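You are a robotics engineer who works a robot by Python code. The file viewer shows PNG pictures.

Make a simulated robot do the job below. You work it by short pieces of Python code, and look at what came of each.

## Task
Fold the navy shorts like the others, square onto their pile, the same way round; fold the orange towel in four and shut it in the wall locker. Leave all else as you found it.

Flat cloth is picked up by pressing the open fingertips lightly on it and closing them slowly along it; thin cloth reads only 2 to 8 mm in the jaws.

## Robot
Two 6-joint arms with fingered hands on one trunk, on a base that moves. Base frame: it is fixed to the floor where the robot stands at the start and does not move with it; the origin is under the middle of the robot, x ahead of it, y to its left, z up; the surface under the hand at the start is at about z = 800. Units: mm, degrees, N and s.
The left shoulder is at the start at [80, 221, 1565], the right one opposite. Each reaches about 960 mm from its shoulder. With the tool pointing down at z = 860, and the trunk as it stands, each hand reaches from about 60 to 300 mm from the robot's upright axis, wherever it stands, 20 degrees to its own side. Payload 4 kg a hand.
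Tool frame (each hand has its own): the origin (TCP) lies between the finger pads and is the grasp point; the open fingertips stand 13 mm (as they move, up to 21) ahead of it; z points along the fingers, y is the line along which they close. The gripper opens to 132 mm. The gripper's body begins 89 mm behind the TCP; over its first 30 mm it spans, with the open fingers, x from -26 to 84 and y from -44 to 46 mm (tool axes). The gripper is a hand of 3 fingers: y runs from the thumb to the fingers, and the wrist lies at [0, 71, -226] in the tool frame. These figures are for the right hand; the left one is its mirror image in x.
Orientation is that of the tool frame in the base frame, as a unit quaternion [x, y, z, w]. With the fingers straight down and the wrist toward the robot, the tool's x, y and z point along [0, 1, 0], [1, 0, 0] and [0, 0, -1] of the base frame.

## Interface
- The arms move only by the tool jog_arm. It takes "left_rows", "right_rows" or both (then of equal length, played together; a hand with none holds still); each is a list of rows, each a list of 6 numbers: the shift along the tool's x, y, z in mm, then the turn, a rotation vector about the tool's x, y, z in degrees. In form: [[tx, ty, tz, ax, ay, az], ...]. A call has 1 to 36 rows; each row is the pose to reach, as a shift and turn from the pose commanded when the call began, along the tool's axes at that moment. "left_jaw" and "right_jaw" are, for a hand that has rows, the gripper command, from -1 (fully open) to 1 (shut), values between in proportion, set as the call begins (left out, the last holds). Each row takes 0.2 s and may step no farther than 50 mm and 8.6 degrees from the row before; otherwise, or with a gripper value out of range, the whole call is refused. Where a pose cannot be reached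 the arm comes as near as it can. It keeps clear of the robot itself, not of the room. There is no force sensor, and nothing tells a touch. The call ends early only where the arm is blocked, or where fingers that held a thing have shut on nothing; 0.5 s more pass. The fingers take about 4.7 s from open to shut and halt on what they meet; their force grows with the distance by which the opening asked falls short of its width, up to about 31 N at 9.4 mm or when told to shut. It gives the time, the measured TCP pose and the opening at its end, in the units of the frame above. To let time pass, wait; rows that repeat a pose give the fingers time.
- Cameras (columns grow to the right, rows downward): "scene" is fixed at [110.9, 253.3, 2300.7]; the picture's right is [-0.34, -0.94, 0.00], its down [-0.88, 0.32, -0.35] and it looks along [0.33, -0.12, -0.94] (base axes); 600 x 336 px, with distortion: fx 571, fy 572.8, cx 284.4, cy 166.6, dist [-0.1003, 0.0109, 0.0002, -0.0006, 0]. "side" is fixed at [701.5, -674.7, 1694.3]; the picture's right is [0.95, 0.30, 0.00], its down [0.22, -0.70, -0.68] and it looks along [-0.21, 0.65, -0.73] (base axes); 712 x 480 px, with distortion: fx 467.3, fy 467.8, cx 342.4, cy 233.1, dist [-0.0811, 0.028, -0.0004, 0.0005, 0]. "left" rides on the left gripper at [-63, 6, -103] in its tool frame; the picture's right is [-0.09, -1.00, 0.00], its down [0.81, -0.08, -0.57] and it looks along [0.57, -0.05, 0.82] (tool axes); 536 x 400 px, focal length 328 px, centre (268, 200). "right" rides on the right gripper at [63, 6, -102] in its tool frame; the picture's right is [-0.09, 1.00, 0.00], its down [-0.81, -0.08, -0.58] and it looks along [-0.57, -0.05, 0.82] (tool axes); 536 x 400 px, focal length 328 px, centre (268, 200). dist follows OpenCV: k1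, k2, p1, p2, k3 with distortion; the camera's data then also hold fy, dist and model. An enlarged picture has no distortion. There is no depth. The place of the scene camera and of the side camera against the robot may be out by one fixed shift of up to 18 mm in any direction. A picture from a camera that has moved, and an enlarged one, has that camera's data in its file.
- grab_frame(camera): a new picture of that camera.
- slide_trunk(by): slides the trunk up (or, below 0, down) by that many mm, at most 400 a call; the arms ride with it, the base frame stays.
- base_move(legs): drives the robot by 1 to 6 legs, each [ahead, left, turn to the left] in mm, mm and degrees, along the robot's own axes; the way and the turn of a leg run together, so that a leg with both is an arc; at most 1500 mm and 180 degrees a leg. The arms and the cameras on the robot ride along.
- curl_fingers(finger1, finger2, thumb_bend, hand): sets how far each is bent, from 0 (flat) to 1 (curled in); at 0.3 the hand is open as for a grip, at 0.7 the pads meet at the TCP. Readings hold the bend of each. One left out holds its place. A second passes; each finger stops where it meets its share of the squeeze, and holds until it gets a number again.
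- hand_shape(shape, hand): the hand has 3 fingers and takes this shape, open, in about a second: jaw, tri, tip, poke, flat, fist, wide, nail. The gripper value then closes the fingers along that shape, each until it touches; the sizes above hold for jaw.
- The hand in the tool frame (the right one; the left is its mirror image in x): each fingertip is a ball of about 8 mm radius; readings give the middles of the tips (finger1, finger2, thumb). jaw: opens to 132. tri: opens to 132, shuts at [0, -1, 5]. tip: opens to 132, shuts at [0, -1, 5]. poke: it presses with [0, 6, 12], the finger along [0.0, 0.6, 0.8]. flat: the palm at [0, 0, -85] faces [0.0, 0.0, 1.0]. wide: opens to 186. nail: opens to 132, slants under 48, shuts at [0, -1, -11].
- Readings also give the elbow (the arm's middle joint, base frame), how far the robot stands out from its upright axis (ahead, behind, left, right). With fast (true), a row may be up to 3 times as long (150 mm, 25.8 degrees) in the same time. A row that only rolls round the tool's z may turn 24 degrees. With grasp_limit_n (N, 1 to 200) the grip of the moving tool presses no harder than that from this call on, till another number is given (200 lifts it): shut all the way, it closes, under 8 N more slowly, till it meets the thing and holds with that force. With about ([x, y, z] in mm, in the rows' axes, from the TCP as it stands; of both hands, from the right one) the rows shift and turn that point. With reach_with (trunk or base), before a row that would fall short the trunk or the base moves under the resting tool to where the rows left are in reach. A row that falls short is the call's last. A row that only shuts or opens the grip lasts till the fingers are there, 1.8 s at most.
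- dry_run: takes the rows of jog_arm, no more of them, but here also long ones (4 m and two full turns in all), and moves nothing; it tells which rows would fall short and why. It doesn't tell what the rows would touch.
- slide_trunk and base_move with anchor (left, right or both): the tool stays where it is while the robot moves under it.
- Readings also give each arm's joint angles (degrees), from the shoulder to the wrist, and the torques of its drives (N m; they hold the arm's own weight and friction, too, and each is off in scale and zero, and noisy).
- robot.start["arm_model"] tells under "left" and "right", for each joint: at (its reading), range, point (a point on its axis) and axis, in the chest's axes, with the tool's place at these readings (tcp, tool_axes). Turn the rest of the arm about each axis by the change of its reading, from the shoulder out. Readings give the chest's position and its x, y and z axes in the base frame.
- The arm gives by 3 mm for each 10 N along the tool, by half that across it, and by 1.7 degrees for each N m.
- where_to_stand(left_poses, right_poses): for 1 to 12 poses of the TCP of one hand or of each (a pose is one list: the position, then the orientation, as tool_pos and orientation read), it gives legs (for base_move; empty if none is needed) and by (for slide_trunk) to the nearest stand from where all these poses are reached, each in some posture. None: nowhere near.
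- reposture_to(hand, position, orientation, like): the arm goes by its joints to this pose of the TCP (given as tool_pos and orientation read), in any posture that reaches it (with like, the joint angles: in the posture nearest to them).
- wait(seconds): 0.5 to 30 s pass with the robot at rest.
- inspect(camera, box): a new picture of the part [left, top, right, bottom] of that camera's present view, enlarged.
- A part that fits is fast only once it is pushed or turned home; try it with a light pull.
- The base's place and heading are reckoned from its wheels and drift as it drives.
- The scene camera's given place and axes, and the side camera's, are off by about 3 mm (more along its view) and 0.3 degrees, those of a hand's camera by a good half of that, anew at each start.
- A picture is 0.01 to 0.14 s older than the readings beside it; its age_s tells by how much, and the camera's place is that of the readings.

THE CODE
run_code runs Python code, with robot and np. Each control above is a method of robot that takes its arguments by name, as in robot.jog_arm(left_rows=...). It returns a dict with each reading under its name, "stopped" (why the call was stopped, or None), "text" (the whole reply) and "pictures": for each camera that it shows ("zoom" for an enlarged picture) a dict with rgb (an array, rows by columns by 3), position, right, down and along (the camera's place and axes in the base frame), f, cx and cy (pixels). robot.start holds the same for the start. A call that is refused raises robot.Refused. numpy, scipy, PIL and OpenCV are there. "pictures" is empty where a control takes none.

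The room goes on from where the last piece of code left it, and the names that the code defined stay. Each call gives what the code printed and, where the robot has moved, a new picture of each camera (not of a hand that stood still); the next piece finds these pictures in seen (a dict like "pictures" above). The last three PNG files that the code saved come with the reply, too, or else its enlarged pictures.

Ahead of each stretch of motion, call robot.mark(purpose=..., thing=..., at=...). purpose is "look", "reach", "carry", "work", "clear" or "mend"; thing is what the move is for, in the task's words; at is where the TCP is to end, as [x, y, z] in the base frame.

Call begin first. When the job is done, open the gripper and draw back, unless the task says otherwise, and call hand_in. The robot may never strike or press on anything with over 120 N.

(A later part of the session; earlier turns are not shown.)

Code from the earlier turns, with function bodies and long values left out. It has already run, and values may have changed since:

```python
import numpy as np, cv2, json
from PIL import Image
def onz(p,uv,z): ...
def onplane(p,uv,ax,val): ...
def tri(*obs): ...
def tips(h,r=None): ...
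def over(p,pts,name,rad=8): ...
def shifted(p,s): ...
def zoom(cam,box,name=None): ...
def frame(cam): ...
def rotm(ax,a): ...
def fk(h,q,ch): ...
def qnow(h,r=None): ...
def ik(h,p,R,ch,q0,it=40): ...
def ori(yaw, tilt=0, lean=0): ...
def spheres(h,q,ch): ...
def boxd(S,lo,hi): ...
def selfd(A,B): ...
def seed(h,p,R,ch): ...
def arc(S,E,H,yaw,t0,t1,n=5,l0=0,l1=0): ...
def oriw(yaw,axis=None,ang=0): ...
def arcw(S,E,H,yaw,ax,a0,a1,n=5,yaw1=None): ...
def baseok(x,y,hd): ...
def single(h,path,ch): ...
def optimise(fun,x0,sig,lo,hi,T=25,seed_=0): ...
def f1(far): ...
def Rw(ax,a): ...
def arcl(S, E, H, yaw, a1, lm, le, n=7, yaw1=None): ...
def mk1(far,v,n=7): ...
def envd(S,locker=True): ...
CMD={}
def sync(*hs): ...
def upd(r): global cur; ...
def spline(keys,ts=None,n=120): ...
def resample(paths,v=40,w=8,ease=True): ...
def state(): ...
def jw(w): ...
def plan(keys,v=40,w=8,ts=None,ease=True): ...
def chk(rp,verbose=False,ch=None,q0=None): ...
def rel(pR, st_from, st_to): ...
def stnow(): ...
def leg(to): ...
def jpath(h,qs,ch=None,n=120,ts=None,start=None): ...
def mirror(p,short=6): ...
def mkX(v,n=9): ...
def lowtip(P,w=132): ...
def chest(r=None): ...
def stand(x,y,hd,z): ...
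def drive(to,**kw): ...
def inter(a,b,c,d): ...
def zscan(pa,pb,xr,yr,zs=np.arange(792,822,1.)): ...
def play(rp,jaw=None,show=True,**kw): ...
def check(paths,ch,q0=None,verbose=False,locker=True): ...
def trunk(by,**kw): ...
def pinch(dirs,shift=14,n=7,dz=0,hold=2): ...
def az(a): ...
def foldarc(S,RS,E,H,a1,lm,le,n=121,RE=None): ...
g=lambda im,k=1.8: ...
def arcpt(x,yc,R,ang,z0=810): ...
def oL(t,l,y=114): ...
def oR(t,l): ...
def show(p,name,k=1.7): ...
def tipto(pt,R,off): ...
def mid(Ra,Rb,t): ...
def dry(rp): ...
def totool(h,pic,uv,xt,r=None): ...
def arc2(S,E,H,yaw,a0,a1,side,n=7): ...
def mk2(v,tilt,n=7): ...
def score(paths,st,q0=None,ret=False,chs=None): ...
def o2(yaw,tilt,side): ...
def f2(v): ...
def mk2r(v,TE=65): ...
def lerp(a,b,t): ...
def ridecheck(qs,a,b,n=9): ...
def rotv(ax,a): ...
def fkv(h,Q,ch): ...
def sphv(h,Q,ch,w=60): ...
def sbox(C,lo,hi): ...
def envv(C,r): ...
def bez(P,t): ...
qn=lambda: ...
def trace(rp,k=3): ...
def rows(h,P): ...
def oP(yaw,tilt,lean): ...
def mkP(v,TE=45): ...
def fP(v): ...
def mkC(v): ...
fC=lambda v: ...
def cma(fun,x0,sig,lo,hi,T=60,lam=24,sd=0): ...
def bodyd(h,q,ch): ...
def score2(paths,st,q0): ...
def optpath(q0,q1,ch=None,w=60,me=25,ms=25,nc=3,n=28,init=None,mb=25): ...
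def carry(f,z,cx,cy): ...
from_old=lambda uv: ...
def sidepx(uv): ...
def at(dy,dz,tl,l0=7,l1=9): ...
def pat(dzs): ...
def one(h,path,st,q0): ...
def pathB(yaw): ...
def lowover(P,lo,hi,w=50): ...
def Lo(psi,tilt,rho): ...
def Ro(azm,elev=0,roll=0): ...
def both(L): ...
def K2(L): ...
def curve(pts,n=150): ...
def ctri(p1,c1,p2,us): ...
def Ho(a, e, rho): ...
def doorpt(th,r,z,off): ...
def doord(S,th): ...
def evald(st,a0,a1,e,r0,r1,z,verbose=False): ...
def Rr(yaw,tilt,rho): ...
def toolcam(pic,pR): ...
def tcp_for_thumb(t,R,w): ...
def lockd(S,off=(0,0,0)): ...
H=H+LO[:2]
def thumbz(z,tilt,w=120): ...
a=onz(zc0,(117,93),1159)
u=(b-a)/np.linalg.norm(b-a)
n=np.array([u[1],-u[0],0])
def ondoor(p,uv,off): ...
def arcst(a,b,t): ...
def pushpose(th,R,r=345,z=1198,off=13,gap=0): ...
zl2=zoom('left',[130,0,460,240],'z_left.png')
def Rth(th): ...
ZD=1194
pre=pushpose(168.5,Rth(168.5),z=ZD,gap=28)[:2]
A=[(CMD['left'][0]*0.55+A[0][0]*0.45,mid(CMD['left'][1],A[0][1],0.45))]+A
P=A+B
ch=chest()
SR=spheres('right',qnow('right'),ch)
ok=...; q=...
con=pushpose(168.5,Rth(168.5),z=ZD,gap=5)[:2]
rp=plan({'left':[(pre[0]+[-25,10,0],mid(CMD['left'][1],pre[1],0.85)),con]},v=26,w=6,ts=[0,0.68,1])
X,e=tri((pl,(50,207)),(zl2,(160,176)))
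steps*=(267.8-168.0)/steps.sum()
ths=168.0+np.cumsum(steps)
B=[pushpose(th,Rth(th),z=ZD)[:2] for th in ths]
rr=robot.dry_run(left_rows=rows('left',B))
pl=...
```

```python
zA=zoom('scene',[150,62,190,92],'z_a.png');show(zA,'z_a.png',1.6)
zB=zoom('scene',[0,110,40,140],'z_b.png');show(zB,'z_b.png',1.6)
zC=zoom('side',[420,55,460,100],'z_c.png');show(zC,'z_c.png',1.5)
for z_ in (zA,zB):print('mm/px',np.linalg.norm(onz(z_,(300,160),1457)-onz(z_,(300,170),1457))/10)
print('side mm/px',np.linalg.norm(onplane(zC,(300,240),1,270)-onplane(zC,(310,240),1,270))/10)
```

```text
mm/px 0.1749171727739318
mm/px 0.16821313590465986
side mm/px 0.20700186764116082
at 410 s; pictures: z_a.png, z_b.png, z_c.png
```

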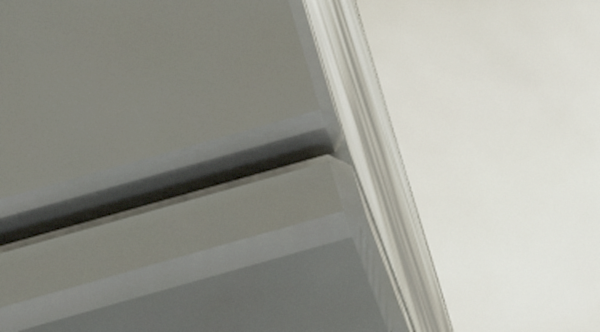

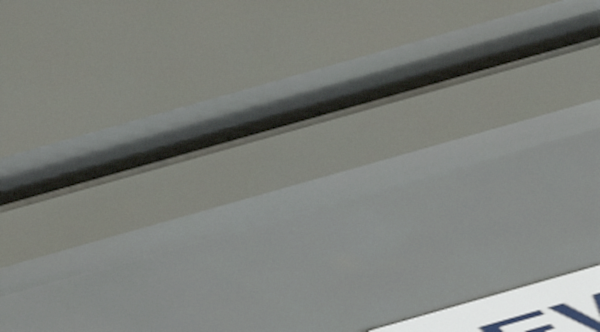

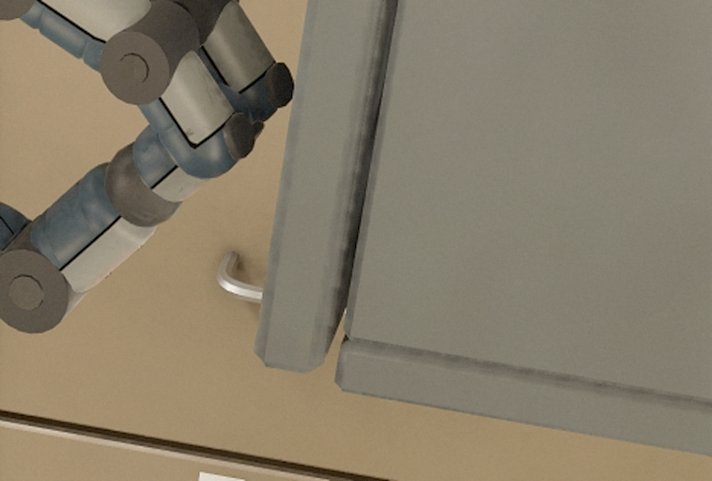

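```python
p0,R0=CMD['left'];nin=az(-1.4)
r=play({'left':[(p0+nin*d_,R0) for d_ in(1.7,3.4,5)]});print(tips('left').round(1))
zA2=zoom('scene',[150,62,190,92],'z_a.png');show(zA2,'z_a.png',1.6)
zB2=zoom('scene',[0,110,40,140],'z_b.png');show(zB2,'z_b.png',1.6)
zC2=zoom('side',[420,55,460,100],'z_c.png');show(zC2,'z_c.png',1.5)
```

```text
left [ 580.3  318.3 1193.8] err [-0.4  1.1 -0.2] 0.2 w 0.0 q [-55.  14.  89.  -8. -46.   9.] tipz [1191.7 1191.7 1178.3] tq [ 0.18 16.29  7.68 -0.05  1.12  0.03]
right [ 623.3  132.5 1039.5] err [ 0.6 -1.3 -0.5] 0.1 w 130.3 q [ 45. -16. 116.   5. -75. -11.] tipz [1097.6 1096.8  961.4] tq [ 0.71  4.73  6.81  0.08  0.59 -0.24]
[[ 582.6  305.3 1199.7]
 [ 587.7  329.1 1199.7]
 [ 583.2  317.9 1186.3]]
at 411 s; pictures: scene, left, side, z_a.png, z_b.png, z_c.png
```

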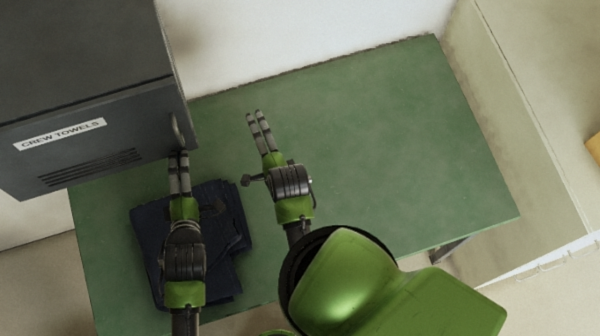

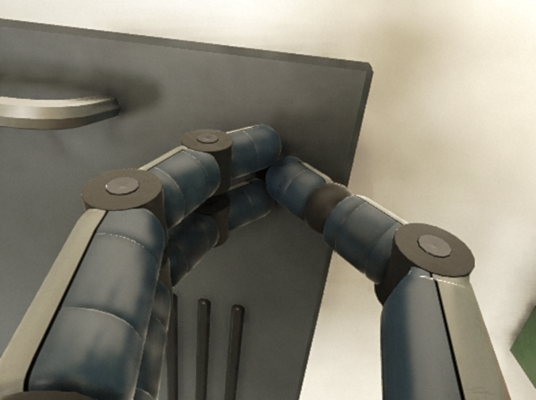

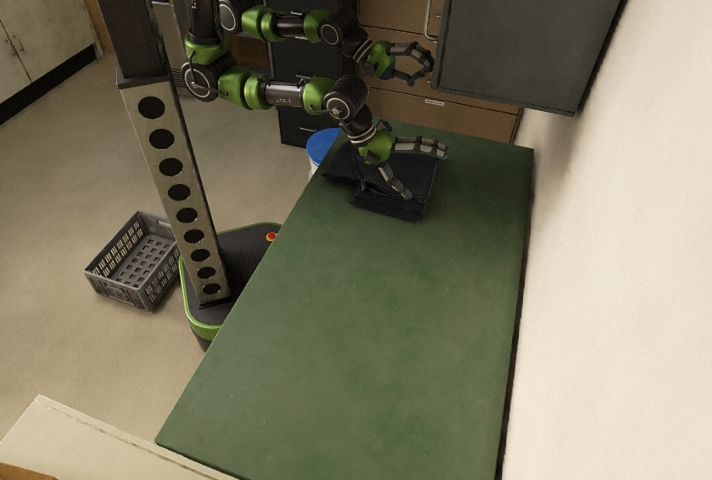

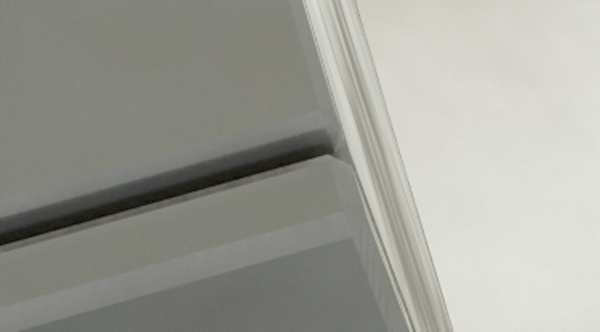

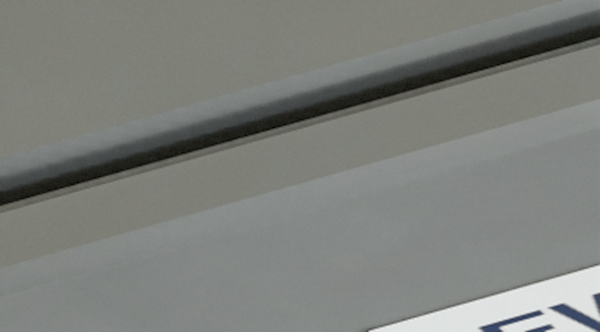

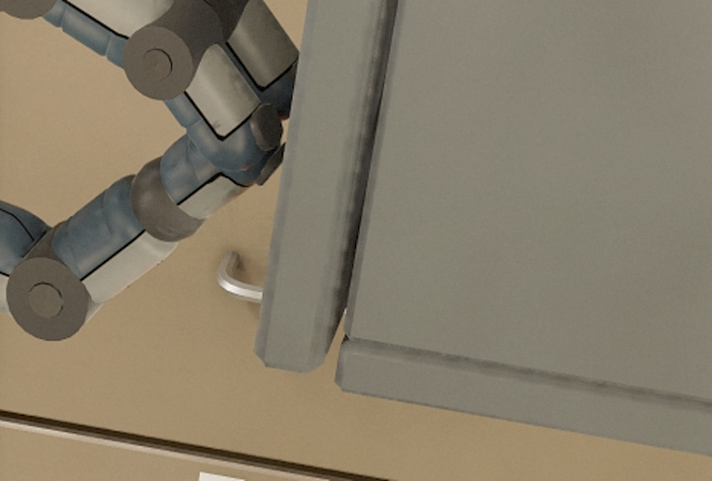

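```python
rp=plan({'left':[((505,345,1188),Ho(-8,5,0)),((385,560,1125),Ho(10,-14,0))]},v=40,w=6,ts=[0,0.3,1])
q=qnow('left');ch=chest();SR=spheres('right',qnow('right'),ch);ok=True
for p,R in rp['left']:
    q,er=ik('left',p,R,ch,q);S=spheres('left',q,ch);v=(round(er,1),round(bodyd('left',q,ch)),round(doord(S[:-1],268.6)),round(selfd(S,SR)));ok&=er<1 and v[1]>15 and v[2]>30 and v[3]>40;print(p.round(),q.round(),v)
rr=robot.dry_run(left_rows=rows('left',rp['left']));print(ok,rr['text'][:30])
if ok and 'every row is in reach' in rr['text']:
    robot.mark(purpose='clear',thing='wall locker door',at=[385,560,1125])
    r=play(rp,jaw={'left':-1})
    zC3=zoom('side',[420,55,460,100],'z_c.png');show(zC3,'z_c.png',1.5)
    zp=zoom('scene',[105,165,285,325],'z_pile.png');show(zp,'z_pile.png',1.8)
    zq=zoom('side',[310,115,460,235],'z_pile2.png');show(zq,'z_pile2.png',1.8)
```

```text
[ 561.  321. 1194.] [-56.  12.  93.  -9. -48.  11.] (0.0, 144, 101, 69)
[ 525.  334. 1191.] [-57.   6. 101. -12. -52.  13.] (0.0, 129, 139, 82)
[ 492.  354. 1186.] [-57.   1. 107. -13. -56.  16.] (0.0, 120, 174, 99)
[ 465.  382. 1178.] [-57.  -3. 112. -14. -61.  18.] (0.0, 118, 202, 116)
[ 443.  413. 1169.] [-54.  -6. 117. -13. -64.  18.] (0.0, 118, 224, 138)
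[ 425.  446. 1159.] [-51.  -9. 120. -12. -68.  17.] (0.0, 118, 243, 154)
[ 410.  481. 1149.] [-47. -11. 122. -10. -70.  15.] (0.0, 118, 257, 174)
[ 397.  517. 1138.] [-42. -13. 123.  -8. -72.  13.] (0.0, 115, 268, 197)
[ 388.  547. 1129.] [-37. -14. 123.  -6. -73.  10.] (0.0, 111, 274, 218)
[ 385.  560. 1125.] [-35. -14. 124.  -5. -74.   8.] (0.3, 109, 276, 225)
True every row is in reach
left fin
left [ 384.9  560.4 1124.8] err [-0.1  0.4 -0.2] 0.2 w 131.6 q [-35. -14. 123.  -5. -73.   8.] tipz [1188.  1187.3 1042.9] tq [-0.51  6.26  6.82  0.    1.1   0.18]
right [ 622.9  132.9 1039.7] err [ 0.2 -0.9 -0.3] 0.0 w 130.3 q [ 45. -16. 116.   5. -75. -11.] tipz [1097.9 1097.   961.5] tq [ 0.88  5.11  6.74  0.09  0.58 -0.25]
at 414 s; pictures: scene, left, side, z_c.png, z_pile.png, z_pile2.png
```

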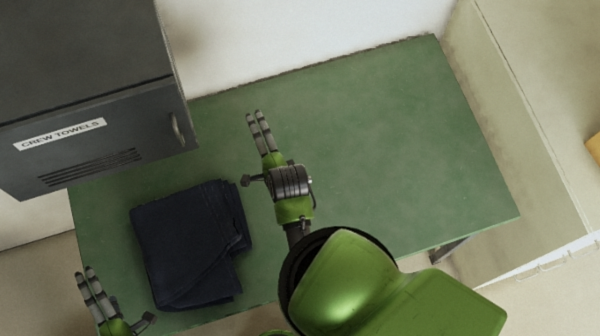

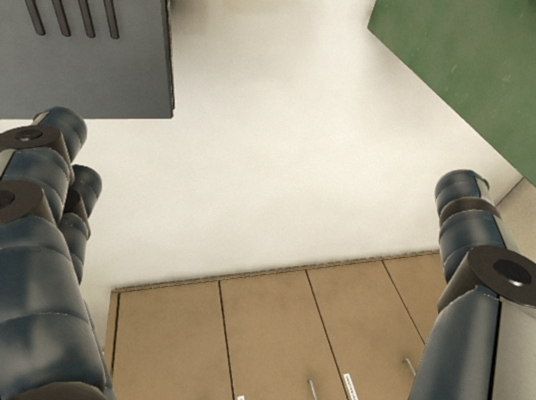

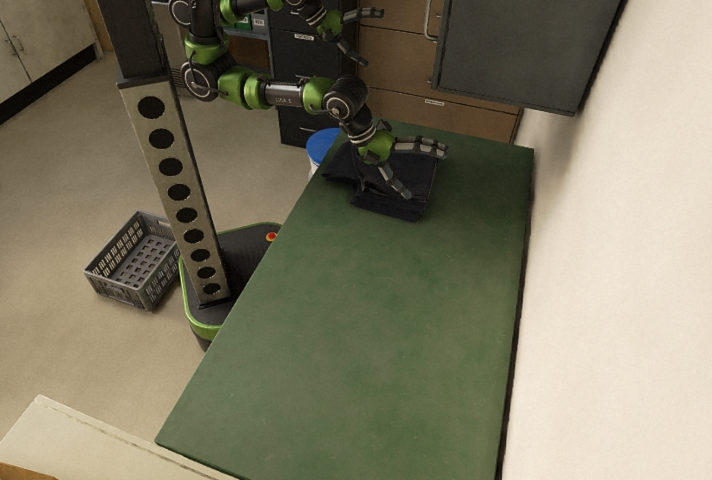

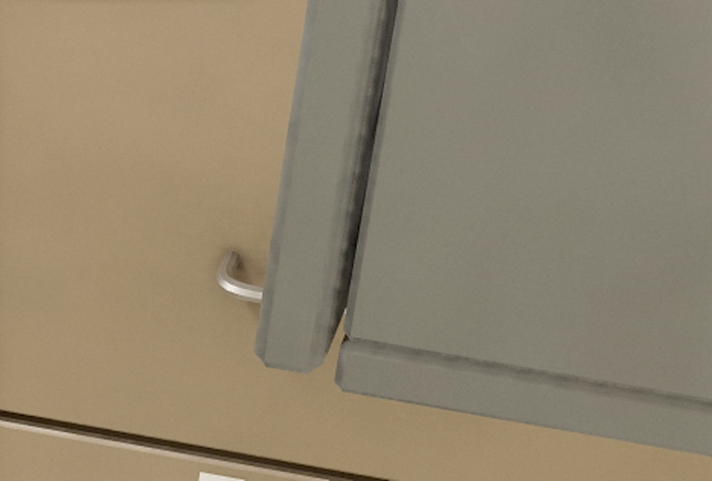

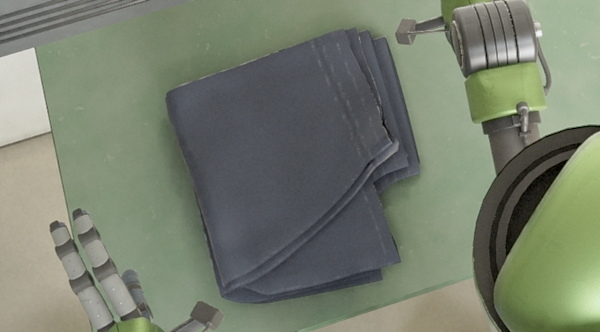

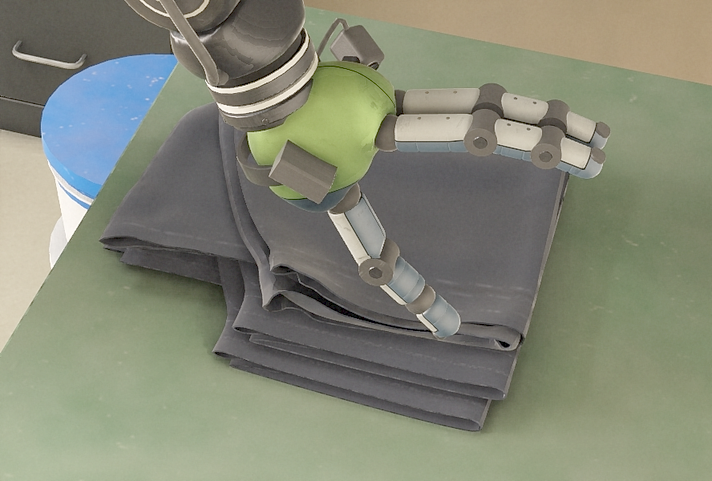

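```python
def g_(x,k=1.5):return (255*(x/255.)**(1/k)).astype(np.uint8)
s0=robot.start['pictures']
Image.fromarray(np.vstack([g_(s0['scene']['rgb']),g_(frame('scene')['rgb'])])).resize((900,1008)).save('cmp_scene.png')
Image.fromarray(np.vstack([g_(s0['side']['rgb'],1.3),g_(frame('side')['rgb'],1.3)])).save('cmp_side.png')
```

```text
at 414 s; pictures: cmp_scene.png, cmp_side.png
```

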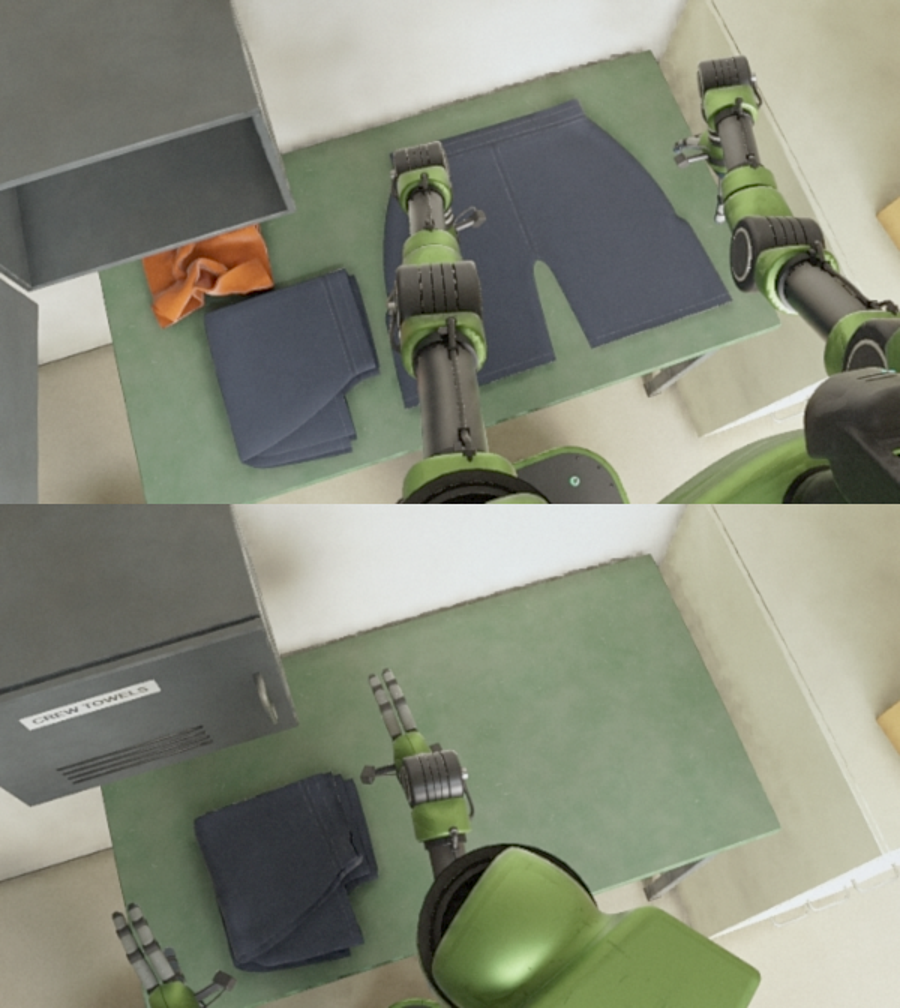

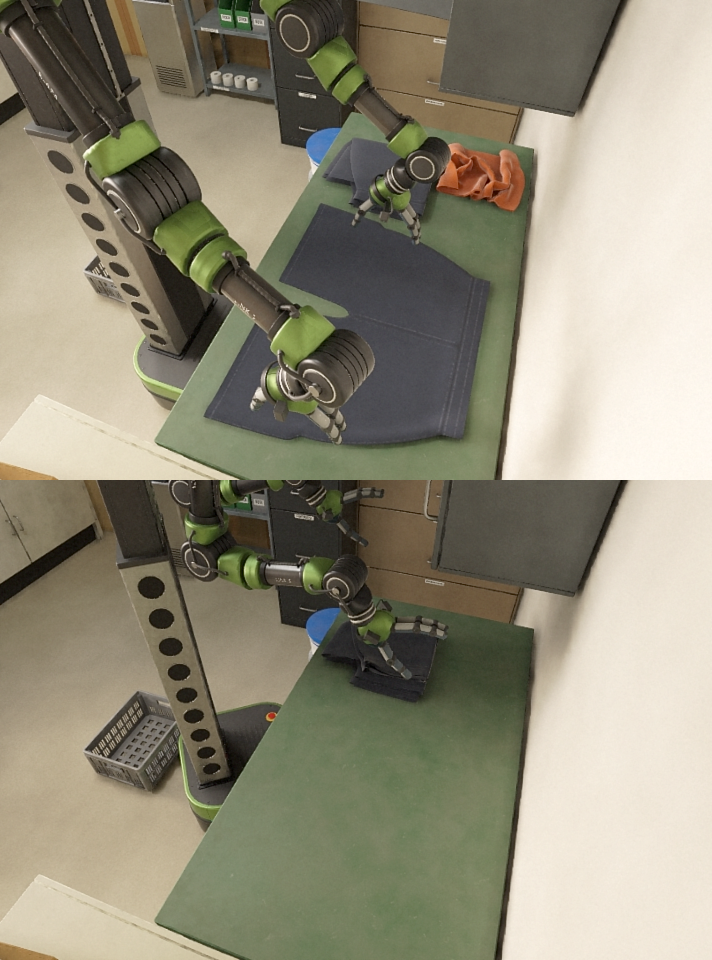

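Request:
hand_in()

```text
Handed in.
```

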